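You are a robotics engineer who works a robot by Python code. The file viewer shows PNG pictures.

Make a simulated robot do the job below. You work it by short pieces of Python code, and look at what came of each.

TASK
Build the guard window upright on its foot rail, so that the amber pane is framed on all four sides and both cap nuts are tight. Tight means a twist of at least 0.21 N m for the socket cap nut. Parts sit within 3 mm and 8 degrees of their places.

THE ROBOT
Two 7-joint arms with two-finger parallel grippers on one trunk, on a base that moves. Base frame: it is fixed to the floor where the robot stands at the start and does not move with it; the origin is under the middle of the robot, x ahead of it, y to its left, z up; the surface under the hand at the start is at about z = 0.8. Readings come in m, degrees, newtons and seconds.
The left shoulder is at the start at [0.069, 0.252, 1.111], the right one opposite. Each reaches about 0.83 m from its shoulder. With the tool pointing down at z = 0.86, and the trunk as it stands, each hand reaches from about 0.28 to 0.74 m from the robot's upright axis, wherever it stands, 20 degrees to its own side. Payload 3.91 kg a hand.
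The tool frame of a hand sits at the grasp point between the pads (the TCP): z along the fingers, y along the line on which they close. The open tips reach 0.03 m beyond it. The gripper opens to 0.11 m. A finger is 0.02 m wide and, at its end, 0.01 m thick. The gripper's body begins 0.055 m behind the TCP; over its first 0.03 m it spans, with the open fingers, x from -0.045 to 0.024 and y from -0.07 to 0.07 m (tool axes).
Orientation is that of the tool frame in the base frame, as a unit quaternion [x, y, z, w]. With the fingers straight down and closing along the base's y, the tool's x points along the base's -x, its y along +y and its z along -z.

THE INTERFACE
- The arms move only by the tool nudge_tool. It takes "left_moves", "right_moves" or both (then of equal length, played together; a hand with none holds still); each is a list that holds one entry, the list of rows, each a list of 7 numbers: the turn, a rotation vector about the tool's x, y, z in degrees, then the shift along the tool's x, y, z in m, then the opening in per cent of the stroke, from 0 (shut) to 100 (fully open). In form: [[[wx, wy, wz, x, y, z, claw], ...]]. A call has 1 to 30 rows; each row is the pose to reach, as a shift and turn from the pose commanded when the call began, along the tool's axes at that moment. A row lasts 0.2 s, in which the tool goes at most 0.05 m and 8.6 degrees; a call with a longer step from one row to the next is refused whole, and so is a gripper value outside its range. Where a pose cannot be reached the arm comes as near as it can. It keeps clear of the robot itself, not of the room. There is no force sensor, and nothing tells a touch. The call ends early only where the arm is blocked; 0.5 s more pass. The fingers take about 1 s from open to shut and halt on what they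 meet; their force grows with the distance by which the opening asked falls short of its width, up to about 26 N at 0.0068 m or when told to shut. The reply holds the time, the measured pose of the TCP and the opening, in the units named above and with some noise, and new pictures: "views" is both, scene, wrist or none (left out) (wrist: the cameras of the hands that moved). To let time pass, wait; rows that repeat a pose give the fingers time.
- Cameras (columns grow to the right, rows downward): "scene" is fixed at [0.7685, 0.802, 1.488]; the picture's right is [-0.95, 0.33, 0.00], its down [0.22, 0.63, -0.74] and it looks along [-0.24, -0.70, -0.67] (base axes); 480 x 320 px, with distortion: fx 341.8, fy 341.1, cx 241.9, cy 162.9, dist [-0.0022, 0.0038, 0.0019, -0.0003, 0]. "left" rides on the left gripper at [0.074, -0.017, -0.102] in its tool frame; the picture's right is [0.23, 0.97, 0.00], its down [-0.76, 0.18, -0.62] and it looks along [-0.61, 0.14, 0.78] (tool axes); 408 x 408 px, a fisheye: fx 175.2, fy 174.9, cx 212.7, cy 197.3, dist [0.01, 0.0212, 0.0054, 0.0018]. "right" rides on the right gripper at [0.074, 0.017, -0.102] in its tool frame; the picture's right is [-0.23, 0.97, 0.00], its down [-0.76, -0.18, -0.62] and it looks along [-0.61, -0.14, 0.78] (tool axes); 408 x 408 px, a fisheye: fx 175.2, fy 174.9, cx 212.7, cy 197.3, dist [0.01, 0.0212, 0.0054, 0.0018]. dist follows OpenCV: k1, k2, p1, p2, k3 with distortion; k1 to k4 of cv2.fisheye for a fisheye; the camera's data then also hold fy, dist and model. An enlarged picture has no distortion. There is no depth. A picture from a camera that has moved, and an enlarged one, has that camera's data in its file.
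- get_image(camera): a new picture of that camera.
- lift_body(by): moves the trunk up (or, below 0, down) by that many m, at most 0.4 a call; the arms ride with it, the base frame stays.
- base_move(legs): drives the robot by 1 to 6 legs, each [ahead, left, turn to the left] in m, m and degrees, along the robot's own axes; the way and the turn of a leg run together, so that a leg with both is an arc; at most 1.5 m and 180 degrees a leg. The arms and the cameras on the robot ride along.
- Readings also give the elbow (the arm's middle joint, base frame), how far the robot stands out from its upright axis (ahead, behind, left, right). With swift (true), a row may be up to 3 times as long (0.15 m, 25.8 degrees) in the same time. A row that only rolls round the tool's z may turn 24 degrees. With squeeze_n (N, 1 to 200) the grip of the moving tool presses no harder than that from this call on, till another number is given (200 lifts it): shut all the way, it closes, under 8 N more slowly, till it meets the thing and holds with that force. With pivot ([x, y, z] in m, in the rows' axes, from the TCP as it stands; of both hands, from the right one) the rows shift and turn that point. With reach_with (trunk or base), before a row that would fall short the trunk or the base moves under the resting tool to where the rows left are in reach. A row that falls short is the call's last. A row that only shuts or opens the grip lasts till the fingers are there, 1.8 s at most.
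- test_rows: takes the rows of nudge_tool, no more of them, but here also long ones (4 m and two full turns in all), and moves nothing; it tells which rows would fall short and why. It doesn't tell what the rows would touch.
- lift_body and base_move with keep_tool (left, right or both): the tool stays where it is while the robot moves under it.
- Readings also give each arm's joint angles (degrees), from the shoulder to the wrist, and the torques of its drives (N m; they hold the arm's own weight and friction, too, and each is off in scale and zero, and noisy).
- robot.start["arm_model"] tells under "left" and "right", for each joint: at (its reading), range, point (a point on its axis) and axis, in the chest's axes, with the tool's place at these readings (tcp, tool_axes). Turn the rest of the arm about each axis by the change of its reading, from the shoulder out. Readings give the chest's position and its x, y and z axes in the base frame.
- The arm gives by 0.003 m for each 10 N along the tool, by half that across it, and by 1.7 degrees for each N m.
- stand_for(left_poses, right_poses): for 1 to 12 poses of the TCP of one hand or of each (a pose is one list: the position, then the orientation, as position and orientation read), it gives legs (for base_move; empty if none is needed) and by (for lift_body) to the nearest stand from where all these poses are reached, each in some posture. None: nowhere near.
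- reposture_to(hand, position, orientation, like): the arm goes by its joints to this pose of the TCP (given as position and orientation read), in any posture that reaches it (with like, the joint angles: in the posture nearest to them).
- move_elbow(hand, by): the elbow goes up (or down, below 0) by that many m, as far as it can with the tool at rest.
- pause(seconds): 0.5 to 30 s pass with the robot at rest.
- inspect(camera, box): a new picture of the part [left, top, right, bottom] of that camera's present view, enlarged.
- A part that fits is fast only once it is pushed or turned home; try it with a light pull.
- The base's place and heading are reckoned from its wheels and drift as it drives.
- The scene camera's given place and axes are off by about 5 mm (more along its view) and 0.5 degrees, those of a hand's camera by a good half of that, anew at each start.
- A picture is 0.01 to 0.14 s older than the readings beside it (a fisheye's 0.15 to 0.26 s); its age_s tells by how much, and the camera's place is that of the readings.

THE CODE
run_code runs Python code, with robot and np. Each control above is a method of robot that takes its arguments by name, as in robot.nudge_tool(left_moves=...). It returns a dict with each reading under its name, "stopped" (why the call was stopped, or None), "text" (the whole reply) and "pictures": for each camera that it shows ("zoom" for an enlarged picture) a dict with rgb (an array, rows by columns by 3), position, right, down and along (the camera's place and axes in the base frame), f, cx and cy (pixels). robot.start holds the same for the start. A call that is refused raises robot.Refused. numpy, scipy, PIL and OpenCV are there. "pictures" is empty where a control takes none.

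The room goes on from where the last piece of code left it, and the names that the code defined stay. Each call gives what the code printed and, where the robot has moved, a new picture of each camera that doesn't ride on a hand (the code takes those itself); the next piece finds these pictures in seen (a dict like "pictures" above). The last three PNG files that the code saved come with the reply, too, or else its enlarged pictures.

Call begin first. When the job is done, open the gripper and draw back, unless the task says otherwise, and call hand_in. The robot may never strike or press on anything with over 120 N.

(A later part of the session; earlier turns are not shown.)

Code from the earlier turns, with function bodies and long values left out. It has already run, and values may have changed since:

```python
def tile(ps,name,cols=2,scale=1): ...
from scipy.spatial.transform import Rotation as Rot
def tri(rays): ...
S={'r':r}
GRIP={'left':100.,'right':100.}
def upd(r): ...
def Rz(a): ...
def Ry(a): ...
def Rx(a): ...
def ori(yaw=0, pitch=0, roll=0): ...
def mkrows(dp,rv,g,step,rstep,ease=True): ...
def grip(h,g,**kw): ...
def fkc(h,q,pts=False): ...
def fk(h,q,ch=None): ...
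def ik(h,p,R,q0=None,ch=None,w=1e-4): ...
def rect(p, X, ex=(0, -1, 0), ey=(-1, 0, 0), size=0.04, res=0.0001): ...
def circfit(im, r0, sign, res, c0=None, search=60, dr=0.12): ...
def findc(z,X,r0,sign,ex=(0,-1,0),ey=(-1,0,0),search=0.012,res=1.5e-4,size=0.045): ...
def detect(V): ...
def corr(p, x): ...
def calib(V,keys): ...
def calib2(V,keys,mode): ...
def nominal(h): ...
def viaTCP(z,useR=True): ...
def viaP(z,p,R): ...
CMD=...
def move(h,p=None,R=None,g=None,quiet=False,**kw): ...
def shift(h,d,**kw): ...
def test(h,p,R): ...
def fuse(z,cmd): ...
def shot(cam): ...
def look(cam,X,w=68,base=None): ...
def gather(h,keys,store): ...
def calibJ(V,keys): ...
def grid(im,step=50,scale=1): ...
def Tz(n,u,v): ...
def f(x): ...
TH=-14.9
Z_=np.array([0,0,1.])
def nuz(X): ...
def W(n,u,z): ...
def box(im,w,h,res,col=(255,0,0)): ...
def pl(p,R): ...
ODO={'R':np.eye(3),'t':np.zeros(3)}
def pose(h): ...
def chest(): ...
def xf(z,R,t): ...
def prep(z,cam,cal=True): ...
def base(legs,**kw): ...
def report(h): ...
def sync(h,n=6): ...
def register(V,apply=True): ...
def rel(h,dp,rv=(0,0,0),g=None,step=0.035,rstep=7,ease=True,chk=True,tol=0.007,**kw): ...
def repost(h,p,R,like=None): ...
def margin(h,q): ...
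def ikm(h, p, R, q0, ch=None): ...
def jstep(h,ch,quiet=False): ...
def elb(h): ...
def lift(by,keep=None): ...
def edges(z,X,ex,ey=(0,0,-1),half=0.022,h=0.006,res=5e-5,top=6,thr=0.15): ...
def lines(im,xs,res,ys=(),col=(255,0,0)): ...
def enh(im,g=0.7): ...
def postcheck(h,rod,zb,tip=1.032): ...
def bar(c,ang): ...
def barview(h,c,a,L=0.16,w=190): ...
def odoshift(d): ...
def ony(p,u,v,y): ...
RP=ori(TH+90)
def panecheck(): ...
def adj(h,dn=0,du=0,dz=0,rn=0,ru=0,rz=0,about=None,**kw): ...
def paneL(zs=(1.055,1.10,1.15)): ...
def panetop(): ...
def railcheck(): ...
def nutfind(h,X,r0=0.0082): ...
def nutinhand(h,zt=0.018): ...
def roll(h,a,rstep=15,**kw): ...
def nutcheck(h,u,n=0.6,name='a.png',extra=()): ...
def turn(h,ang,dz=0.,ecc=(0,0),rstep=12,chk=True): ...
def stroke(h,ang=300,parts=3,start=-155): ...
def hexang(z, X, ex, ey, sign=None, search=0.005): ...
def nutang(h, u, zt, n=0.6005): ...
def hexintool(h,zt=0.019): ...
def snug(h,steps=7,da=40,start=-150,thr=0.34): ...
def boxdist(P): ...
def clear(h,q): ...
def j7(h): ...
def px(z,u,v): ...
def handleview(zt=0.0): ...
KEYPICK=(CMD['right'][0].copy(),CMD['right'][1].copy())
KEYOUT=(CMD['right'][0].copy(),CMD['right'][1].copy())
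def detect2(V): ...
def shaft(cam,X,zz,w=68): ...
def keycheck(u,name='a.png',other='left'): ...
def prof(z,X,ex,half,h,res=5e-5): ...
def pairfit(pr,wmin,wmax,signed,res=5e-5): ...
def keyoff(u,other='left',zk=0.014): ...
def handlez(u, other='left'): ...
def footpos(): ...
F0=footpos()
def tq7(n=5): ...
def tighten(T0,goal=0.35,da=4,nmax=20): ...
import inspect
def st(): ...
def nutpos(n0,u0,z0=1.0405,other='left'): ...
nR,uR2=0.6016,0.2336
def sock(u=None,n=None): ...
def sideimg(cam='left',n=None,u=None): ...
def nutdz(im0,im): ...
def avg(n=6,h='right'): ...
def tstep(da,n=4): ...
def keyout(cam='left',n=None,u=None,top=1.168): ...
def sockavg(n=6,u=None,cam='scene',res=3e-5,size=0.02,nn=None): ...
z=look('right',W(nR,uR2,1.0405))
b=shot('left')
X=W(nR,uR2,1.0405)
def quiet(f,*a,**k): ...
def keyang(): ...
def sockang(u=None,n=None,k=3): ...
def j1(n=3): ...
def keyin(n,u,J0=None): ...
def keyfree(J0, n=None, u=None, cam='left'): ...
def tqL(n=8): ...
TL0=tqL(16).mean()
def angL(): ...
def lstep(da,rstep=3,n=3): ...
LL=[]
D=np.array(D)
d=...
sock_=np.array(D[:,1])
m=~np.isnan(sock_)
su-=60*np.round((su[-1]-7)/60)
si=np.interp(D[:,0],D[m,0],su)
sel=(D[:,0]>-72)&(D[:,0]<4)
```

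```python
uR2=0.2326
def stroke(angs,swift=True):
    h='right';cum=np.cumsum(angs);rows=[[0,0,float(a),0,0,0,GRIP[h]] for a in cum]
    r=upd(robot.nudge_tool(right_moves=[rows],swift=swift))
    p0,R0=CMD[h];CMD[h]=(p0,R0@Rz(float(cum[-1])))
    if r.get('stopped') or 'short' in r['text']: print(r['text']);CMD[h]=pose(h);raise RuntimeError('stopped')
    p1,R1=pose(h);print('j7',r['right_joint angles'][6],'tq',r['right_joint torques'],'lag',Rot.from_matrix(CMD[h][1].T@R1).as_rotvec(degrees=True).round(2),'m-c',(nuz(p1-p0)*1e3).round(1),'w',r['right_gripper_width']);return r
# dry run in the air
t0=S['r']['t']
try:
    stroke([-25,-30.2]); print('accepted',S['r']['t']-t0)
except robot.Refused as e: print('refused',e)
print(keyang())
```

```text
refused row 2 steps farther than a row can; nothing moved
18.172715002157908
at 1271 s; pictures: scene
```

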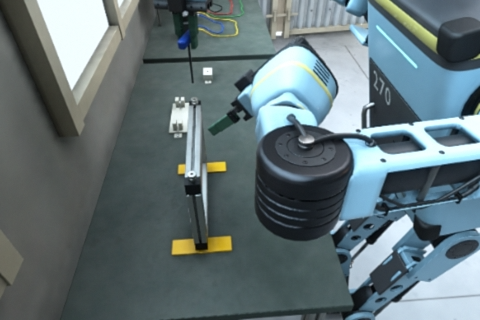

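```python
quiet(turn,'right',-37-keyang(),0,rstep=20)
ok,J0=keyin(nR,uR2); print(ok,keyang())
assert ok
quiet(adj,'right',dz=-4,step=0.002,quiet=True); print('j1',S['r']['right_joint torques'][0],pose('right')[0][2])
r=turn('right',184,0,rstep=23.1)
quiet(adj,'right',dz=4,step=0.002,quiet=True); print('j1',S['r']['right_joint torques'][0],pose('right')[0][2])
print('held',tq7(8)); print(footpos()-F0)
ok=keyfree(J0)
if ok:
    print(keyang()); upd(robot.pause(seconds=0.5))
    tile(list(sockang(k=8))+[enh(sideimg('left'))],'a.png',3,1); print(keyang(),pose('right')[0][2])
```

```text
key off [ 0.8  -2.31] z 1.1659
key off [-0.08  0.07] z 1.1653
  z 1.1634 j1 13.0 (free 13.0)
  z 1.1613 j1 12.9 (free 13.0)
  z 1.1598 j1 13.1 (free 13.0)
  z 1.1555 j1 13.0 (free 13.0)
  z 1.1545 j1 13.2 (free 13.0)
  z 1.1545 j1 11.4 (free 13.0)
  z 1.1545 j1 10.3 (free 13.0)
True -36.808881034275025
j1 7.63 1.1544
j7 110.7 tq [8.14, -0.97, 2.06, -1.23, -0.28, 0.19, 0.23] lag [-0.02 -0.06 -0.26] meas-cmd [-1.5  1.9  5.3] w 0.0172
j1 10.49 1.1543
held 0.16125
[[-0.3654 -5.0252]
 [ 0.1961 -5.1443]
 [-0.3745 -4.5833]]
  up z 1.1543 j1 11.2
  up z 1.1543 j1 12.0
  up z 1.1543 j1 12.6
  up z 1.1570 j1 12.6
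  up z 1.1578 j1 13.0
  up z 1.1593 j1 12.8
z 1.1617 j1 12.6 nut moved 0.00 0.00
z 1.1641 j1 12.8 nut moved 0.00 0.00
z 1.1657 j1 12.6 nut moved 0.00 0.00
z 1.1686 j1 12.7 nut moved 0.00 0.00
147.1359587494962
socket angles [27.7 29.6 28.7 27.5 28.3 27.8 29.1 29. ] [0.6012 0.2351 1.0405]
147.1359587494962 1.1773
at 1325 s; pictures: scene, a.png
```

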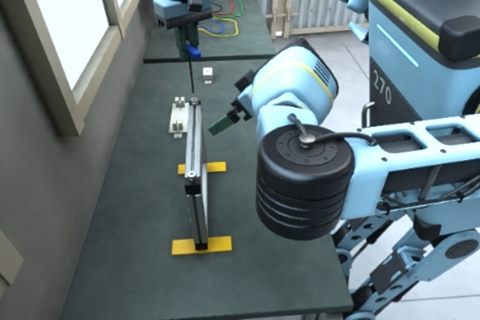

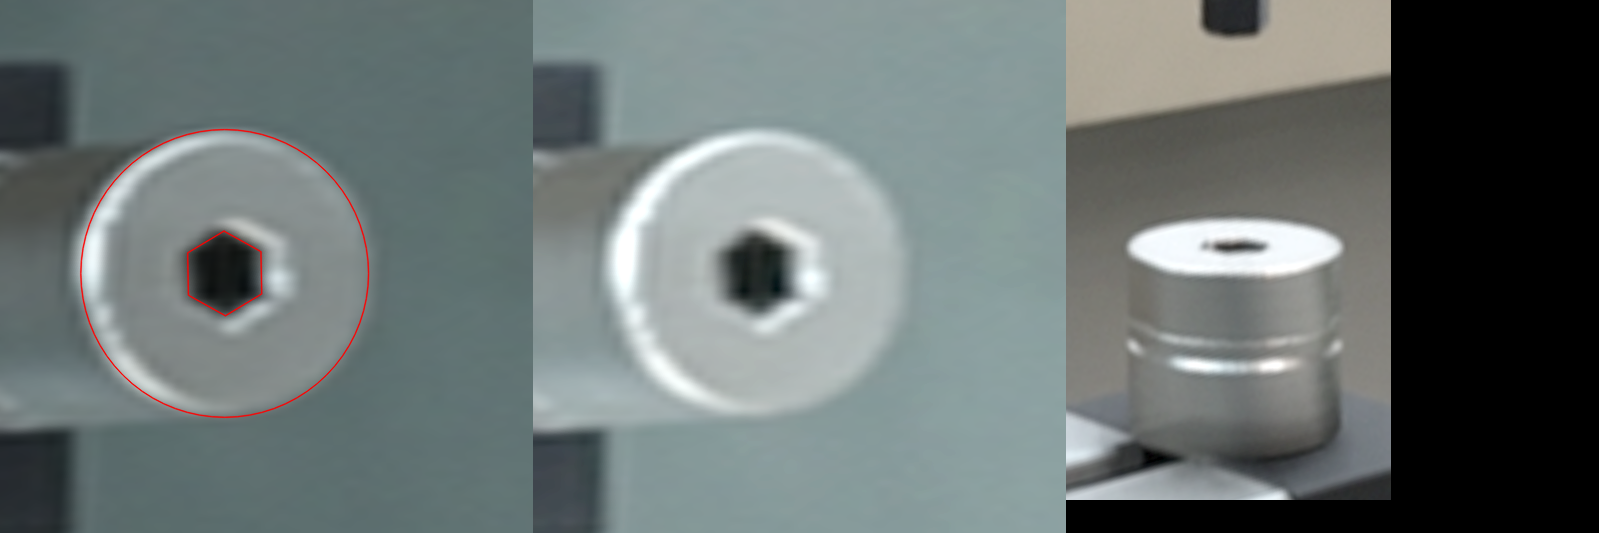

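```python
def fullstroke(n,u,a0,extra=8,ang=184,cam='left'):
    upd(robot.pause(seconds=0.5))
    quiet(turn,'right',a0-keyang(),0,rstep=20)
    ok,J0=keyin(n,u); print(ok,keyang())
    assert ok
    quiet(adj,'right',dz=-extra,step=0.003,quiet=True,tol=0.014); print('j1',S['r']['right_joint torques'][0],pose('right')[0][2])
    r=turn('right',ang,0,rstep=23.5)
    quiet(adj,'right',dz=extra,step=0.003,quiet=True,tol=0.014); print('j1',S['r']['right_joint torques'][0],pose('right')[0][2])
    print(footpos()-F0)
    ok=keyfree(J0,n,u,cam)
    if ok:
        upd(robot.pause(seconds=0.5))
        tile(list(sockang(u,n,k=8))+[enh(sideimg(cam,n,u))],'a.png',3,1); print(keyang(),pose('right')[0][2])
    return ok
fullstroke(nR,uR2,-31.5,extra=8,ang=184)
```

```text
right nuz [0.6006 0.2322 1.1667] meas-cmd mm [ 0.5  1.2 -2.9] deg [ 0.04  0.17 -0.09] w 0.0172 q [116.6, 34.9, -86.2, 89.7, 100.0, -100.9, -65.9]
key off [-0.99  0.98] z 1.1641
key off [-0.13  0.01] z 1.1651
  z 1.1620 j1 13.1 (free 13.2)
  z 1.1609 j1 13.1 (free 13.2)
  z 1.1588 j1 12.9 (free 13.2)
  z 1.1567 j1 12.3 (free 13.2)
  z 1.1541 j1 12.0 (free 13.2)
  z 1.1543 j1 11.3 (free 13.2)
True -31.465171170056472
j1 5.67 1.1553
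j7 116.8 tq [6.32, -2.77, 1.18, -0.4, 0.7, 0.25, 0.26] lag [-0.37 -0.5  -0.49] meas-cmd [1.7 2.2 7.6] w 0.0172
j1 12.03 1.1543
[[-0.3661 -5.0435]
 [ 0.1956 -5.177 ]
 [-0.3721 -4.596 ]]
  up z 1.1557 j1 11.5
  up z 1.1560 j1 12.7
  up z 1.1574 j1 12.8
  up z 1.1593 j1 12.7
  up z 1.1595 j1 12.7
  up z 1.1613 j1 12.8
z 1.1638 j1 13.0 nut moved 0.00 0.00
z 1.1665 j1 12.6 nut moved 0.00 0.00
z 1.1676 j1 12.9 nut moved 0.00 0.00
z 1.1708 j1 13.0 nut moved 0.00 0.00
socket angles [31.9 31.4 30.1 32.9 31.3 32.2 30.7 32.8] [0.6011 0.2352 1.0405]
152.13206297151243 1.1801
at 1372 s; pictures: scene, a.png
```

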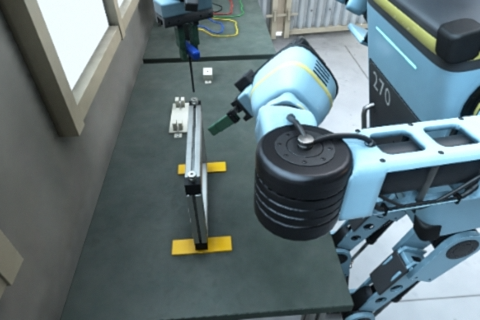

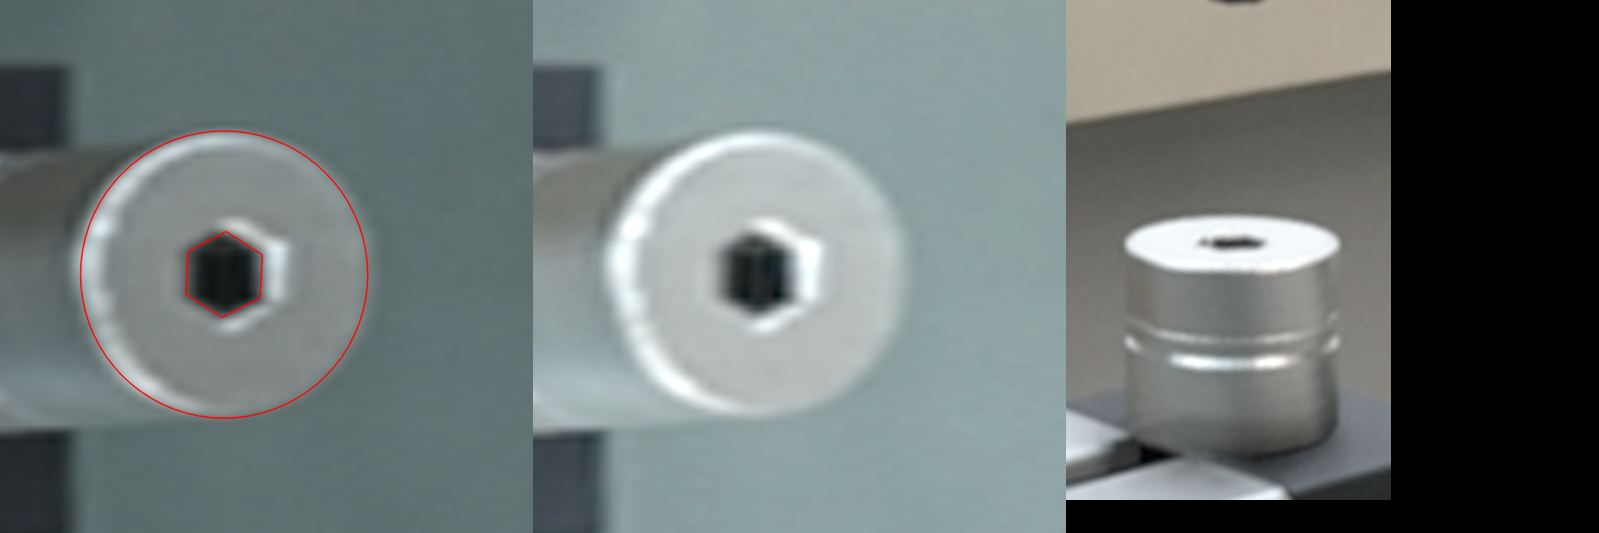

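```python
quiet(adj,'right',dz=25,step=0.01,quiet=True)
quiet(turn,'right',8-keyang(),0,rstep=20)
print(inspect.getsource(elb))
print('elbow',nuz(np.array(S['r']['left_elbow'])))
move('left',W(0.49,0.48,1.09),ori(TH-25,42),step=0.025);print('elbow',nuz(np.array(S['r']['left_elbow'])))
move('left',W(0.485,0.57,1.085),ori(TH-15,42),step=0.025);print('elbow',nuz(np.array(S['r']['left_elbow'])))
X=W(0.599,0.503,1.0405);b=shot('left');d=b['position']-X;print(nuz(d));z=look('left',X,w=140)
tile([b['rgb'],z['rgb']],'a.png',2,1)
```

```text
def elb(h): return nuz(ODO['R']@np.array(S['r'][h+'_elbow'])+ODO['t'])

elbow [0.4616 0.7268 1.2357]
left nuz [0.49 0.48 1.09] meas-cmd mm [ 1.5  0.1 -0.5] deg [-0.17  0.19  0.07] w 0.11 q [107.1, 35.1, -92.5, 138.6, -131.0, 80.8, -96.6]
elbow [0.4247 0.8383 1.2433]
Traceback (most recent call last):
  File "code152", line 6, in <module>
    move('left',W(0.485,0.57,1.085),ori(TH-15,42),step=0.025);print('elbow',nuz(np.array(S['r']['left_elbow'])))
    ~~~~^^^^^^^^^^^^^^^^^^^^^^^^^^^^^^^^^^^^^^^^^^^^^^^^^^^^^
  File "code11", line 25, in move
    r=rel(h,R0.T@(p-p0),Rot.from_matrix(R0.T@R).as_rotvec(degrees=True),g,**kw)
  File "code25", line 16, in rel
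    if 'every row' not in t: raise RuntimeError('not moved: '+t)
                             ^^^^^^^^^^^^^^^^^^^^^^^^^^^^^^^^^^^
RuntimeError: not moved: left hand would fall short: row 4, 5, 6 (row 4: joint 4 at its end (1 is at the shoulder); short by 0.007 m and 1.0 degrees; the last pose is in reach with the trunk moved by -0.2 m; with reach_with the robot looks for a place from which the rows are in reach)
at 1378 s; pictures: scene
```

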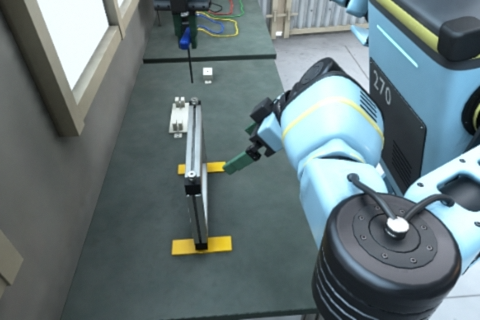

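```python
move('left',W(0.485,0.48,1.072),ori(TH-25,42),step=0.02);print('elbow',elb('left'))
nL,uL2=0.5995,0.503
p=nuz(CMD['right'][0]);print(p,nuz(pose('right')[0]))
print(test('right',W(0.5985,uL2,p[2]),CMD['right'][1]))
move('right',W(0.5985,uL2,p[2]),step=0.02)
upd(robot.pause(seconds=0.5))
X=W(nL,uL2,1.0405);b=shot('left');d=b['position']-X;print(nuz(d));z=look('left',X,w=140)
tile([b['rgb'],z['rgb']]+list(sockang(uL2,nL,k=6)),'a.png',4,0.9)
```

```text
left nuz [0.485 0.48  1.072] meas-cmd mm [-1.2  0.5 -0.3] deg [-0.08  0.08  0.12] w 0.11 q [104.9, 34.9, -94.5, 139.4, -134.8, 81.1, -95.2]
elbow [0.42   0.8396 1.2275]
[0.5996 0.2332 1.2067] [0.6003 0.2339 1.2053]
every row is in reach
right nuz [0.5985 0.503  1.2067] meas-cmd mm [ 1.   1.1 -2.6] deg [ 0.05 -0.03 -0.31] w 0.0172 q [121.0, -9.4, -84.3, 51.6, 101.3, -102.3, -18.9]
[-0.2282  0.0129  0.0564]
socket angles [8.5 7.5 6.4 8.6 9.  6.7] [0.5984 0.5048 1.0405]
at 1383 s; pictures: scene, a.png
```

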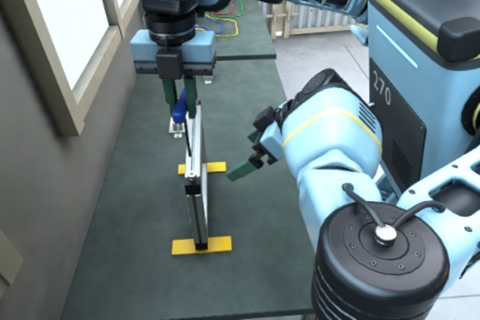

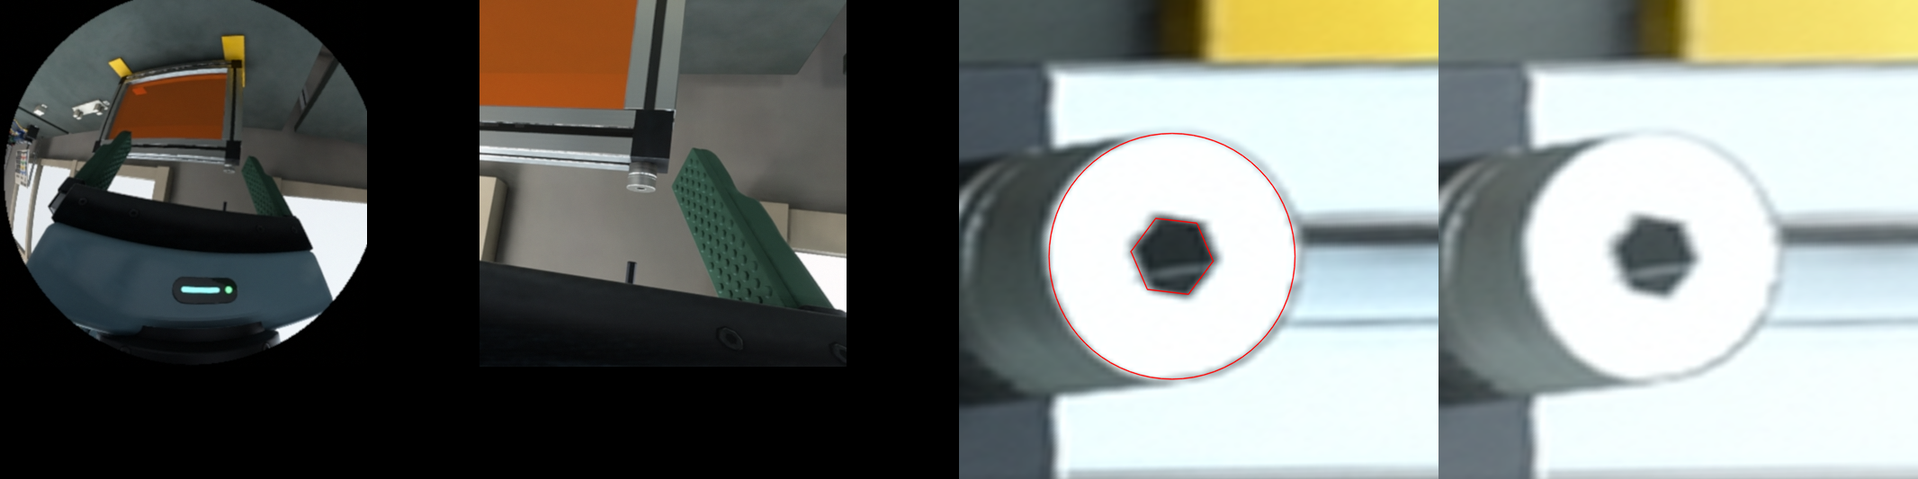

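```python
turn('right',-52.2-keyang(),0,rstep=15)
z=pose('right')[0][2]; adj('right',dz=(1.168-z)*1e3,step=0.006); upd(robot.pause(seconds=0.5))
nL=0.5986
o,k=nutpos(nL,uL2); print(keyang(), S['r']['right_joint torques'])
print(robot.test_rows(right_moves=[[[0,0,float(a),0,0,0,0.] for a in range(20,200,20)]])['text'])
tile([lines(enh(sideimg('left',nL,uL2)),[0],8e-5,[0]),lines(enh(sideimg('scene',nL,uL2)),[0],8e-5,[0])],'a.png',2,1.5)
```

```text
j7 -80.0 tq [13.85, 4.31, 4.35, -0.63, -0.02, -0.17, 0.17] lag [-0.12  0.04 -0.23] meas-cmd [ 1.   1.1 -2.1] w 0.0172
right nuz [0.5985 0.503  1.1701] meas-cmd mm [-0.7  0.9 -2.7] deg [ 0.03  0.25 -0.13] w 0.0172 q [117.1, -8.0, -84.0, 56.2, 97.9, -100.4, -77.5]
   scene nut -5.35 (16.0) key 1.45 (5.1)
   left nut -0.80 (16.7) key -0.95 (5.4)
nut n,u [0.6039 0.5035] key [0.597 0.504]
-52.3888360162004 [13.62, 3.23, 4.49, -0.6, -0.01, -0.22, 0.14]
every row is in reach
at 1388 s; pictures: scene, a.png
```

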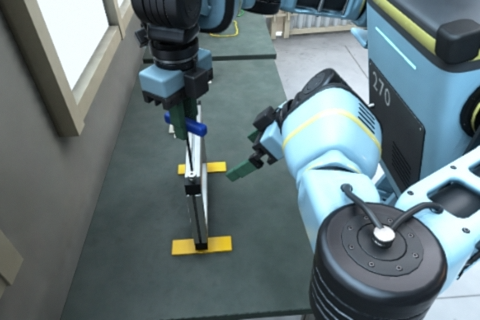

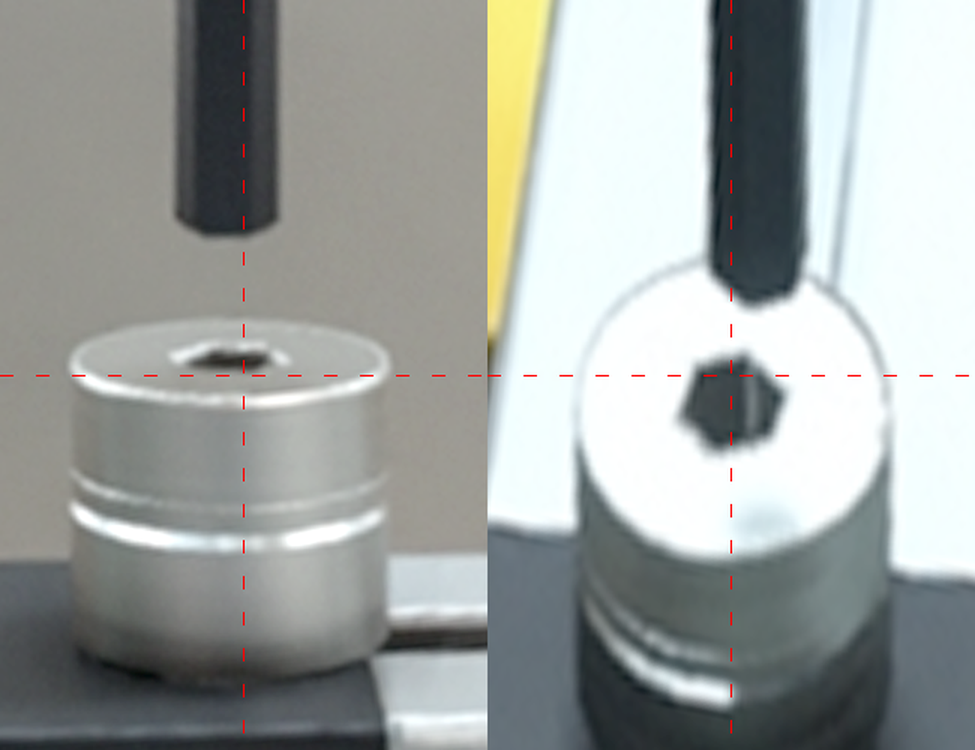

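```python
def nutpos(n0,u0,z0=1.0405,other='left'):
    X=W(n0,u0,z0);M=[];y=[];yk=[]
    for cam in('scene',other):
        z=look(cam,X+[0,0,0.003]); d=X-z['position'];d[2]=0;d/=np.linalg.norm(d);ex=np.cross(d,Z_)
        dzn=0.0068 if (cam=='scene' and u0>0.4) else 0.002
        cn,wn=pairfit(prof(z,X-[0,0,dzn],ex,0.012,0.0016),0.016,0.0178,False); ck,wk=pairfit(prof(z,X+[0,0,0.014],ex,0.008,0.004),0.0042,0.0062,True)
        M.append(nuz(ex)[:2]);y.append(cn);yk.append(ck); print('  ',cam,'nut %.2f (%.1f) key %.2f (%.1f)'%(cn,wn,ck,wk))
    o=np.linalg.solve(np.array(M),y)*1e-3+[n0,u0];k=np.linalg.solve(np.array(M),yk)*1e-3+[n0,u0]
    print('nut n,u',o.round(4),'key',k.round(4));return o,k
uL2=0.5037
nutpos(nL,uL2)
ok,J0=keyin(nL,uL2); print(ok,keyang(),S['r']['right_joint torques'])
tile([lines(enh(sideimg('left',nL,uL2)),[0],8e-5,[0]),lines(enh(sideimg('scene',nL,uL2)),[0],8e-5,[0])],'a.png',2,1.5)
```

```text
scene nut 0.23 (16.7) key 1.53 (5.1)
   left nut -0.15 (16.7) key -0.25 (5.4)
nut n,u [0.5984 0.5039] key [0.597 0.504]
right nuz [0.5985 0.503  1.1672] meas-cmd mm [-2.   1.7 -2.4] deg [-0.08  0.27 -0.13] w 0.0172 q [116.8, -7.9, -84.1, 56.5, 97.7, -100.2, -77.4]
key off [ 1.34 -0.25] z 1.1649
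key off [ 0.3  -0.19] z 1.1659
  z 1.1640 j1 13.7 (free 13.6)
  z 1.1615 j1 13.8 (free 13.6)
  z 1.1596 j1 13.8 (free 13.6)
  z 1.1580 j1 13.6 (free 13.6)
  z 1.1563 j1 13.8 (free 13.6)
  z 1.1557 j1 12.6 (free 13.6)
  z 1.1550 j1 11.6 (free 13.6)
True -52.49160872932254 [11.91, 3.22, 3.12, -0.43, -0.3, -0.31, 0.14]
at 1406 s; pictures: scene, a.png
```

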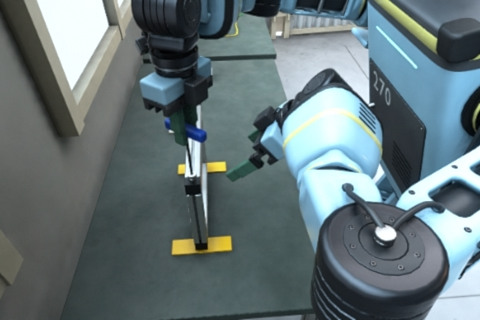

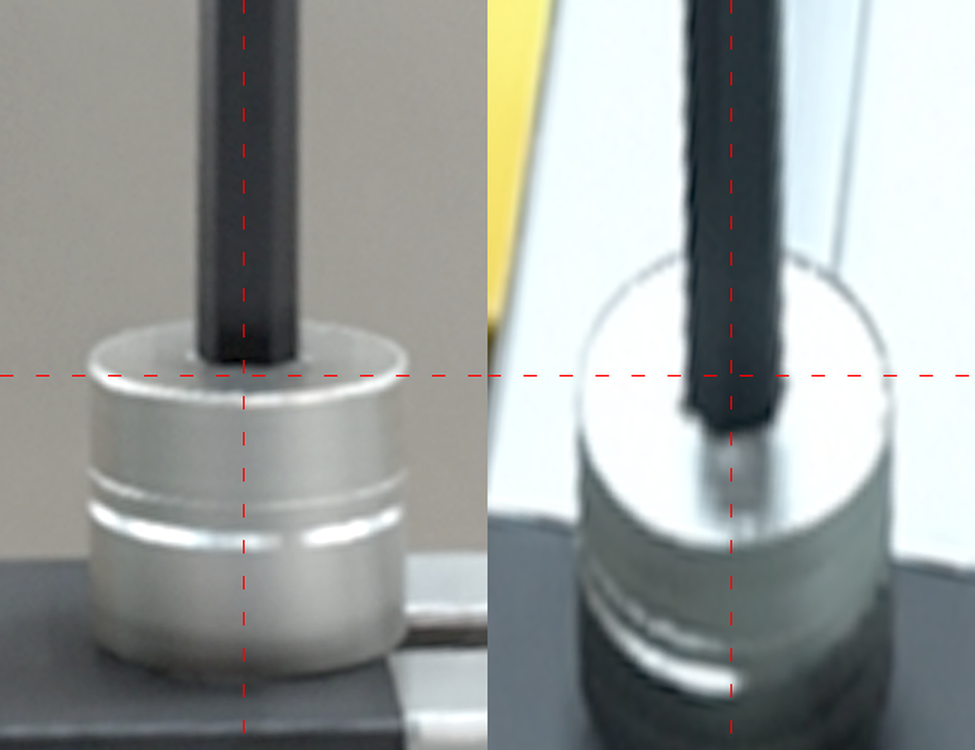

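```python
uL2=0.503
quiet(adj,'right',dz=-6,step=0.003,quiet=True,tol=0.014); print('j1',S['r']['right_joint torques'],nuz(pose('right')[0]))
r=turn('right',207,0,rstep=23.5)
quiet(adj,'right',dz=6,step=0.003,quiet=True,tol=0.014); print('j1',S['r']['right_joint torques'][0],pose('right')[0][2])
print(footpos()-F0)
ok=keyfree(J0,nL,uL2)
if ok:
    quiet(adj,'right',dz=10,step=0.004,quiet=True);upd(robot.pause(seconds=0.5))
    tile(list(sockang(uL2,nL,k=8))+[enh(sideimg('left',nL,uL2))],'a.png',3,1); print(keyang(),pose('right')[0][2])
```

```text
j1 [7.04, 0.85, 0.7, -0.2, -0.27, -0.2, 0.12] [0.5999 0.5025 1.155 ]
j7 128.3 tq [7.15, 1.47, 1.56, 0.12, 0.49, -0.14, 0.19] lag [-0.33 -0.08  0.01] meas-cmd [ 0.3 -0.7  7.8] w 0.0172
j1 12.15 1.155
[[-0.3778 -5.0267]
 [ 0.1563 -4.9929]
 [-0.3818 -4.5966]]
  up z 1.1550 j1 12.6
  up z 1.1550 j1 13.4
  up z 1.1567 j1 13.4
  up z 1.1576 j1 13.7
  up z 1.1600 j1 13.6
z 1.1618 j1 13.8 nut moved 0.16 0.08
z 1.1629 j1 13.9 nut moved 0.24 0.08
z 1.1647 j1 13.5 nut moved 0.08 0.08
z 1.1678 j1 13.7 nut moved 0.24 0.00
z 1.1693 j1 13.6 nut moved 0.16 0.00
socket angles [32.7 32.6 33.4 32.9 31.3 32.3 31.  32.3] [0.5983 0.5048 1.0405]
154.81779801946843 1.1904
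at 1434 s; pictures: scene, a.png
```

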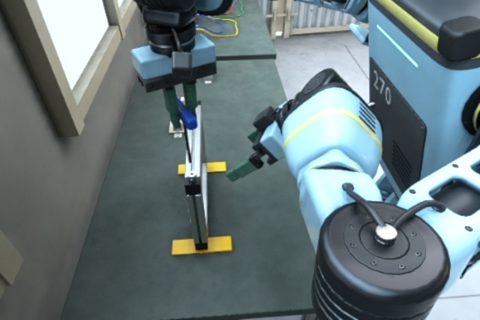

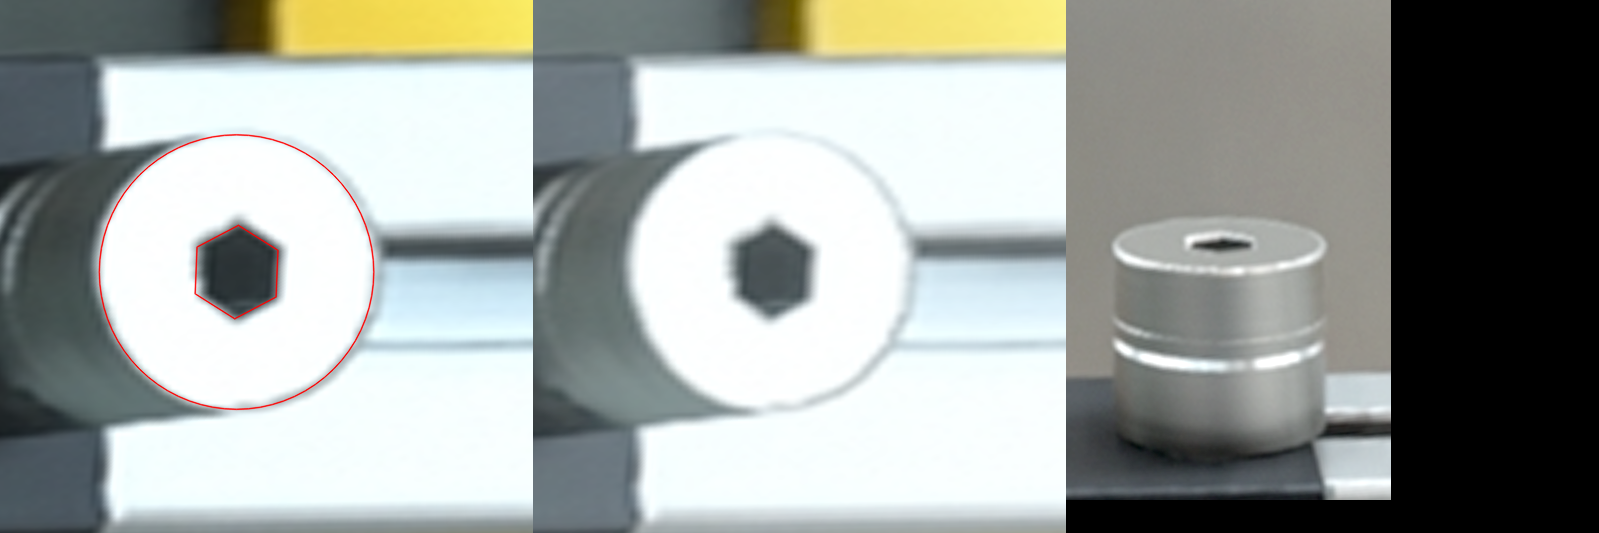

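```python
fullstroke(nL,uL2,-27.7,extra=9,ang=184)
```

```text
key off [ 0.34 -0.12] z 1.1661
  z 1.1630 j1 13.8 (free 13.6)
  z 1.1637 j1 13.9 (free 13.6)
  z 1.1598 j1 13.6 (free 13.6)
  z 1.1587 j1 13.7 (free 13.6)
  z 1.1562 j1 13.8 (free 13.6)
  z 1.1554 j1 12.9 (free 13.6)
  z 1.1554 j1 11.3 (free 13.6)
True -28.278491685097197
j1 5.07 1.1558
j7 130.4 tq [5.62, 0.95, -0.25, 0.55, 0.36, 0.09, 0.27] lag [-0.4  -0.16 -0.25] meas-cmd [-1.8 -0.5 11.3] w 0.0172
j1 11.74 1.1558
[[-0.395  -5.0388]
 [ 0.1557 -4.9979]
 [-0.3891 -4.5837]]
  up z 1.1558 j1 12.1
  up z 1.1558 j1 12.4
  up z 1.1560 j1 13.5
  up z 1.1592 j1 13.3
  up z 1.1592 j1 13.6
  up z 1.1603 j1 13.6
z 1.1623 j1 13.5 nut moved 0.00 0.00
z 1.1647 j1 13.4 nut moved 0.00 0.00
z 1.1678 j1 13.6 nut moved 0.00 0.00
z 1.1683 j1 13.5 nut moved 0.08 0.08
socket angles [36.3 36.  36.5 37.2 36.3 35.4 35.1 36.5] [0.5982 0.5048 1.0405]
155.87375985855758 1.1787
at 1483 s; pictures: scene, a.png
```

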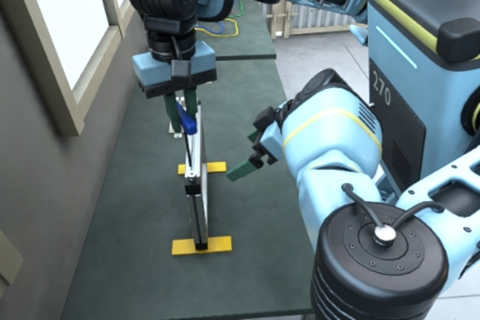

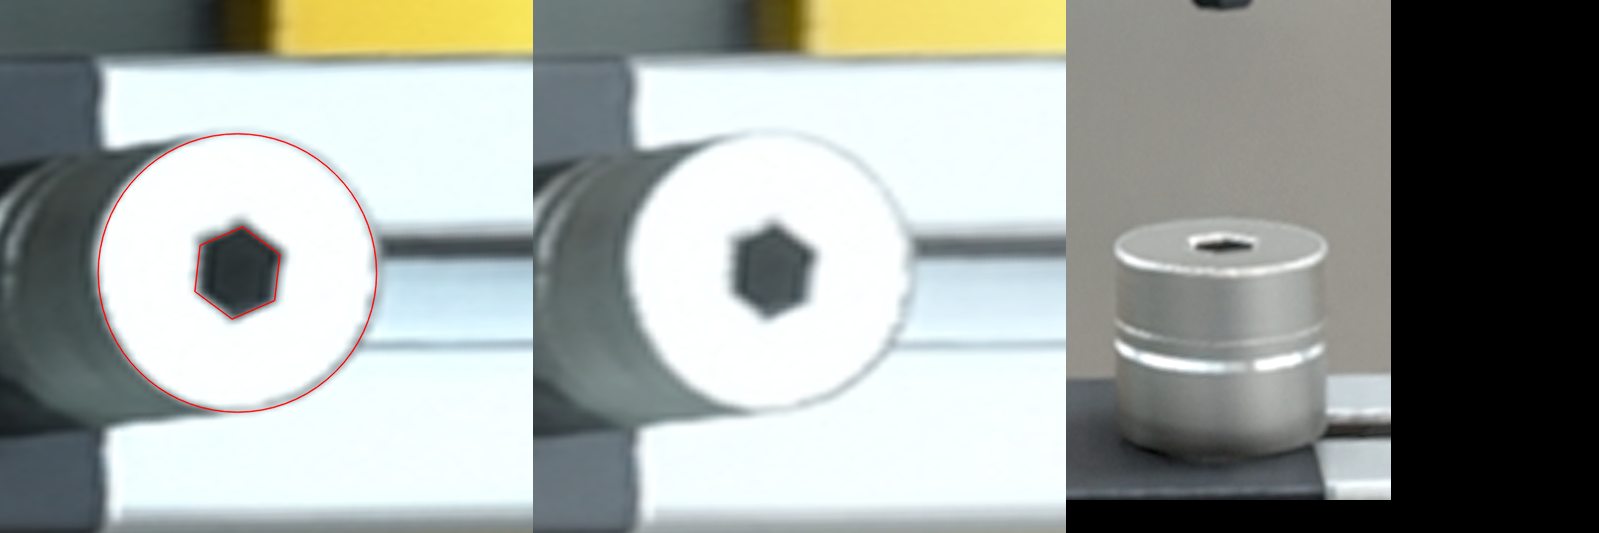

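```python
quiet(adj,'right',dz=25,step=0.01,quiet=True)
q=np.array(S['r']['right_joint angles'],float);c,C=chest()
J=np.array([(C@(fkc('right',q+np.eye(7)[i]*0.1)[0]-fkc('right',q)[0]))/np.radians(0.1) for i in range(7)])
print(J[:,2].round(3))
free=np.array([13.62,3.23,4.49,-0.6,-0.01,-0.22,0.14])
for t in ([7.15,1.47,1.56,0.12,0.49,-0.14,0.19],[5.62,0.95,-0.25,0.55,0.36,0.09,0.27]):
    print(np.linalg.lstsq(J[:4],(np.array(t)-free)[:4],rcond=None)[0].round(1))
print(KEYPICK,KEYOUT,nuz(KEYPICK[0]),Rot.from_matrix(RP.T@KEYPICK[1]).as_rotvec(degrees=True))
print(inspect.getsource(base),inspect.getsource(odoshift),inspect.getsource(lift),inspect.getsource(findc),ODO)
```

```text
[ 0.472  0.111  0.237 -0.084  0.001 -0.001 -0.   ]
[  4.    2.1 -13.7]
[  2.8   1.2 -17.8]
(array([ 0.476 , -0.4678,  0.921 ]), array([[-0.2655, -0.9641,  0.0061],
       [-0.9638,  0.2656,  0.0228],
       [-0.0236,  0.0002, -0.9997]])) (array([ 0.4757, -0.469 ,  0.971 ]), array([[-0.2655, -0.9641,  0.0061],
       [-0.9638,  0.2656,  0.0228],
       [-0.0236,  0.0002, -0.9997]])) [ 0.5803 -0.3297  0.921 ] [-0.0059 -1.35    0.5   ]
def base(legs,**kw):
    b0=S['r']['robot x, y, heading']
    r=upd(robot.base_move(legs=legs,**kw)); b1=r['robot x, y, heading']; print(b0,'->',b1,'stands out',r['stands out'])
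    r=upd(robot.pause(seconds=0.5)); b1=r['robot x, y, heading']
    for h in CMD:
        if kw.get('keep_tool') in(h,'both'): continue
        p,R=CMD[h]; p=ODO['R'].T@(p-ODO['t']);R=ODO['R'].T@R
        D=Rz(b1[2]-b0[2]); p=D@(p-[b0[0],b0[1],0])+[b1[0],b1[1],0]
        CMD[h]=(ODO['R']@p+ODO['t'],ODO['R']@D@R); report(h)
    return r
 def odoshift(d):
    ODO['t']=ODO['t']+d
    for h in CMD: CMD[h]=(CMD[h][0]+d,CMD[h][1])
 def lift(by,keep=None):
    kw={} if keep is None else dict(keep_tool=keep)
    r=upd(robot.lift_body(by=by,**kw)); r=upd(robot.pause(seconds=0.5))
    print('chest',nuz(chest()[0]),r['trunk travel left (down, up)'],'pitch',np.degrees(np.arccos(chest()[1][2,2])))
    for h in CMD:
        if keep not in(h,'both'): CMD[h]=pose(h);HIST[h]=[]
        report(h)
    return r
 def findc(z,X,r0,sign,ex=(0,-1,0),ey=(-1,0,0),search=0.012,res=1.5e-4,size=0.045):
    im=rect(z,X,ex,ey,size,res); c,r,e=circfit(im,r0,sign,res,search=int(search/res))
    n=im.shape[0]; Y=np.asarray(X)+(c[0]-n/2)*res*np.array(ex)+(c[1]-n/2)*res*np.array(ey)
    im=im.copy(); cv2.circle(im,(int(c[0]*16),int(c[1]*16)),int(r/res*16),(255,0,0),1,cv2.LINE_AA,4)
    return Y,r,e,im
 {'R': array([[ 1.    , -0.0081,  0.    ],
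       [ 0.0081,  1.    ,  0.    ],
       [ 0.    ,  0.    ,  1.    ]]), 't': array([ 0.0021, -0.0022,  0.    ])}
at 1485 s; pictures: scene
```

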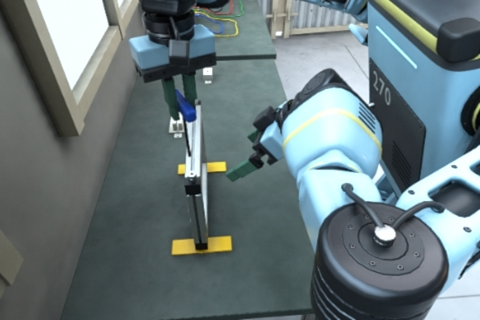

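```python
fullstroke(nL,uL2,-83.8,extra=11,ang=244)
```

```text
key off [-0.23  1.22] z 1.1636
key off [-0.44 -0.3 ] z 1.1620
  z 1.1626 j1 13.8 (free 13.6)
  z 1.1606 j1 12.7 (free 13.6)
  z 1.1605 j1 11.5 (free 13.6)
False -83.57700066759755
Traceback (most recent call last):
  File "code159", line 1, in <module>
    fullstroke(nL,uL2,-83.8,extra=11,ang=244)
    ~~~~~~~~~~^^^^^^^^^^^^^^^^^^^^^^^^^^^^^^^
  File "code151", line 5, in fullstroke
    assert ok
           ^^
AssertionError
at 1501 s; pictures: scene, 3967_zoom.png, 3972_zoom.png, 3974_zoom.png
```

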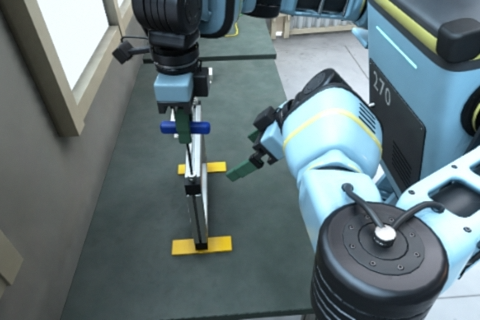

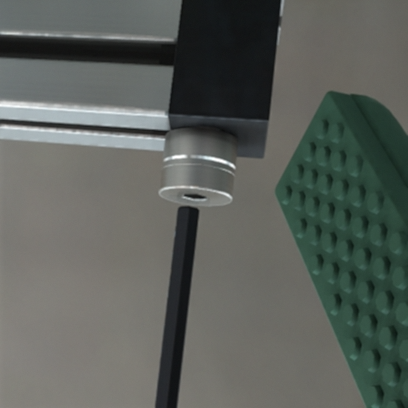

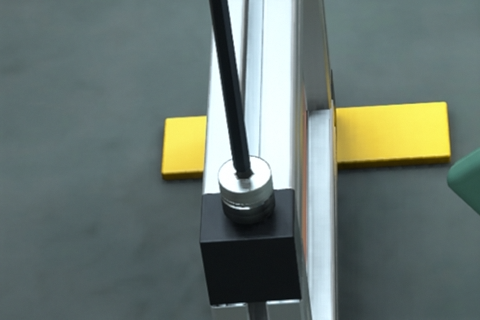

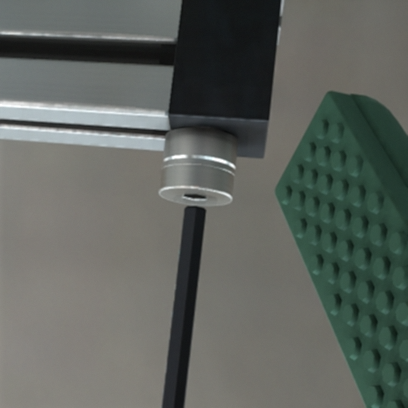

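```python
quiet(adj,'right',dz=7,step=0.002,quiet=True);upd(robot.pause(seconds=0.5))
def keyin(n,u,J0=None):
    z=pose('right')[0][2]; quiet(adj,'right',dz=(1.1645-z)*1e3,step=0.004,quiet=True); J0=J0 or j1(4)
    for it in range(5):
        upd(robot.pause(seconds=0.5));o,k=quiet(nutpos,n,u);e=(o-k)*1e3;print('key off',e.round(2),'z %.4f'%pose('right')[0][2])
        if np.abs(e).max()>3: raise RuntimeError('far off')
        if np.linalg.norm(e)<0.35: break
        quiet(adj,'right',dn=e[0]*0.8,du=e[1]*0.8,step=0.001,quiet=True)
    for k in range(10):
        quiet(adj,'right',dz=-2,step=0.001,quiet=True);t=j1(2);z=pose('right')[0][2];print('  z %.4f j1 %.1f (free %.1f)'%(z,t,J0))
        if t<J0-1.9: break
    return z<1.1578,J0
fullstroke(nL,uL2,-83.8,extra=11,ang=244)
```

```text
key off [-0.32 -1.01] z 1.1646
key off [-0.28  0.02] z 1.1640
  z 1.1637 j1 13.7 (free 13.8)
  z 1.1611 j1 13.6 (free 13.8)
  z 1.1592 j1 13.6 (free 13.8)
  z 1.1572 j1 13.6 (free 13.8)
  z 1.1546 j1 12.8 (free 13.8)
  z 1.1546 j1 11.3 (free 13.8)
True -84.16124957691841
j1 4.41 1.1554
j7 134.7 tq [5.05, -0.03, -0.42, 0.29, 0.36, -0.42, 0.24] lag [-0.58  0.18 -0.38] meas-cmd [-1.7  0.3 12.5] w 0.0172
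j1 12.07 1.1541
[[-0.4049 -5.0403]
 [ 0.1497 -4.9492]
 [-0.4146 -4.5864]]
  up z 1.1541 j1 12.1
  up z 1.1541 j1 12.6
  up z 1.1564 j1 13.4
  up z 1.1579 j1 13.7
  up z 1.1592 j1 13.7
  up z 1.1604 j1 13.7
z 1.1625 j1 13.6 nut moved 0.00 0.00
right nuz [0.5994 0.5032 1.1665] meas-cmd mm [-2.2  0.6 -2.1] deg [ 0.01 -0.17  0.22] w 0.0172 q [118.6, -7.8, -88.7, 56.3, 102.0, -97.4, 134.3]
z 1.1647 j1 14.3 nut moved -0.24 0.00
z 1.1683 j1 13.5 nut moved -0.16 0.00
socket angles [39.3 40.2 40.  38.8 40.3 40.4 39.4 39.1] [0.5982 0.5048 1.0405]
159.85220431655887 1.1776
at 1547 s; pictures: scene, a.png
```

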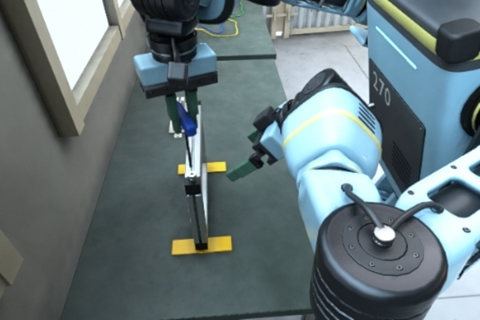

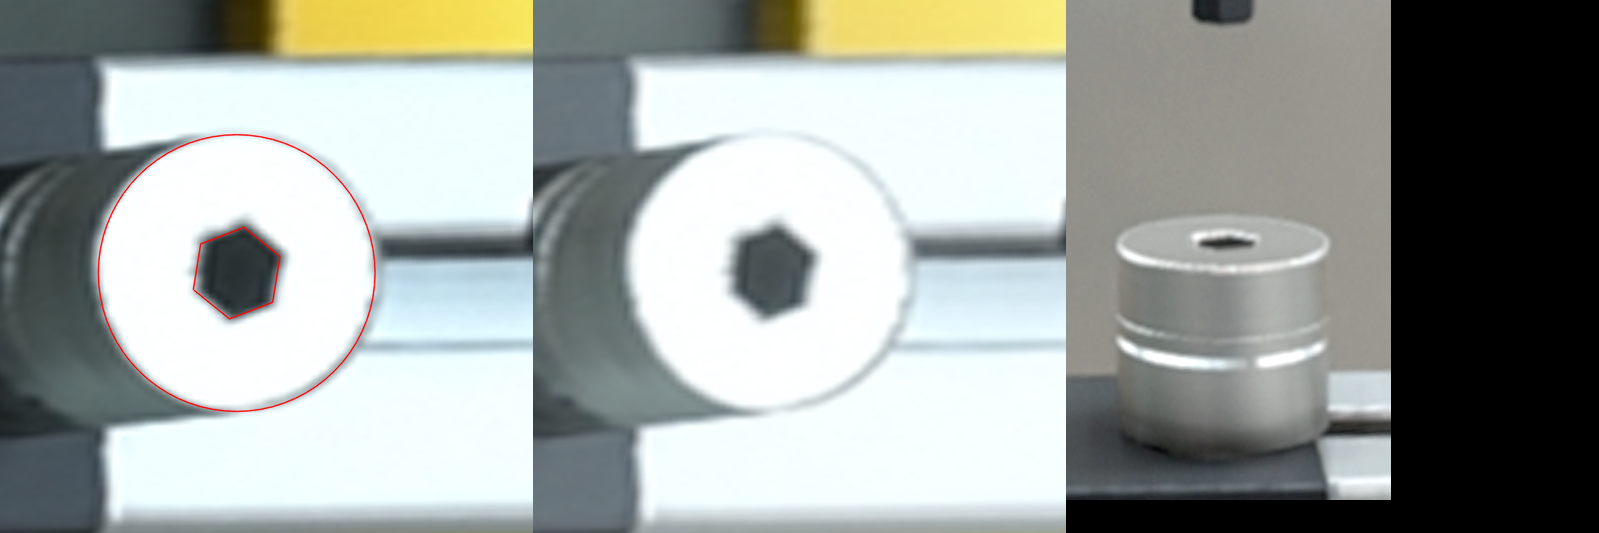

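```python
quiet(adj,'right',dz=28,step=0.01,quiet=True)
quiet(turn,'right',31.7-keyang(),0,rstep=20)
p=nuz(CMD['right'][0]);move('right',W(0.5996,0.2332,p[2]),step=0.02)
move('left',W(0.51,0.36,1.085),ori(TH-30,45),step=0.025)
upd(robot.pause(seconds=0.5));sockang(k=6)
fullstroke(nR,uR2,-88.3,extra=11,ang=245)
```

```text
right nuz [0.5996 0.2332 1.2065] meas-cmd mm [-0.9  0.6 -2. ] deg [ 0.08  0.16 -0.16] w 0.0172 q [121.1, 33.7, -85.0, 86.8, 103.0, -104.6, -3.1]
left nuz [0.51  0.36  1.085] meas-cmd mm [-1.3  1.8 -2.1] deg [ 0.14 -0.09  0.13] w 0.11 q [105.9, 14.9, -93.1, 122.7, -135.3, 79.8, -96.2]
socket angles [29.8 30.3 32.4 32.4 30.6 31.1] [0.6011 0.2352 1.0405]
key off [ 0.37 -1.11] z 1.1647
key off [0.46 1.05] z 1.1647
key off [ 0.29 -0.45] z 1.1646
key off [ 0.27 -0.49] z 1.1658
key off [-0.59  0.48] z 1.1655
  z 1.1643 j1 13.1 (free 13.1)
  z 1.1609 j1 13.3 (free 13.1)
  z 1.1594 j1 12.8 (free 13.1)
  z 1.1570 j1 13.0 (free 13.1)
  z 1.1553 j1 13.1 (free 13.1)
  z 1.1549 j1 12.1 (free 13.1)
  z 1.1549 j1 10.7 (free 13.1)
True -88.57024937098038
j1 2.98 1.1547
j7 120.7 tq [4.38, -1.71, -0.96, 0.56, 0.32, 0.17, 0.28] lag [-0.73 -0.18 -0.1 ] meas-cmd [-1.5  1.5 12.4] w 0.0172
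j1 11.06 1.1537
[[-0.4068 -5.0259]
 [ 0.1724 -5.1478]
 [-0.4226 -4.5619]]
  up z 1.1537 j1 11.2
  up z 1.1537 j1 11.4
  up z 1.1549 j1 12.5
  up z 1.1564 j1 12.6
  up z 1.1578 j1 12.7
  up z 1.1595 j1 12.8
right nuz [0.6002 0.2328 1.1639] meas-cmd mm [-0.4  0.7 -3.8] deg [ 0.17 -0.12  0.1 ] w 0.0172 q [126.0, 34.7, -100.7, 90.2, 107.5, -91.9, 120.2]
z 1.1603 j1 12.5 nut moved 0.00 0.00
z 1.1641 j1 12.6 nut moved 0.00 0.00
z 1.1661 j1 12.7 nut moved 0.00 0.00
z 1.1686 j1 12.8 nut moved 0.00 0.00
socket angles [36.8 36.7 37.1 33.4 36.8 37.2 34.8 34.4] [0.6011 0.2353 1.0405]
156.4459559079053 1.1784
at 1612 s; pictures: scene, a.png
```

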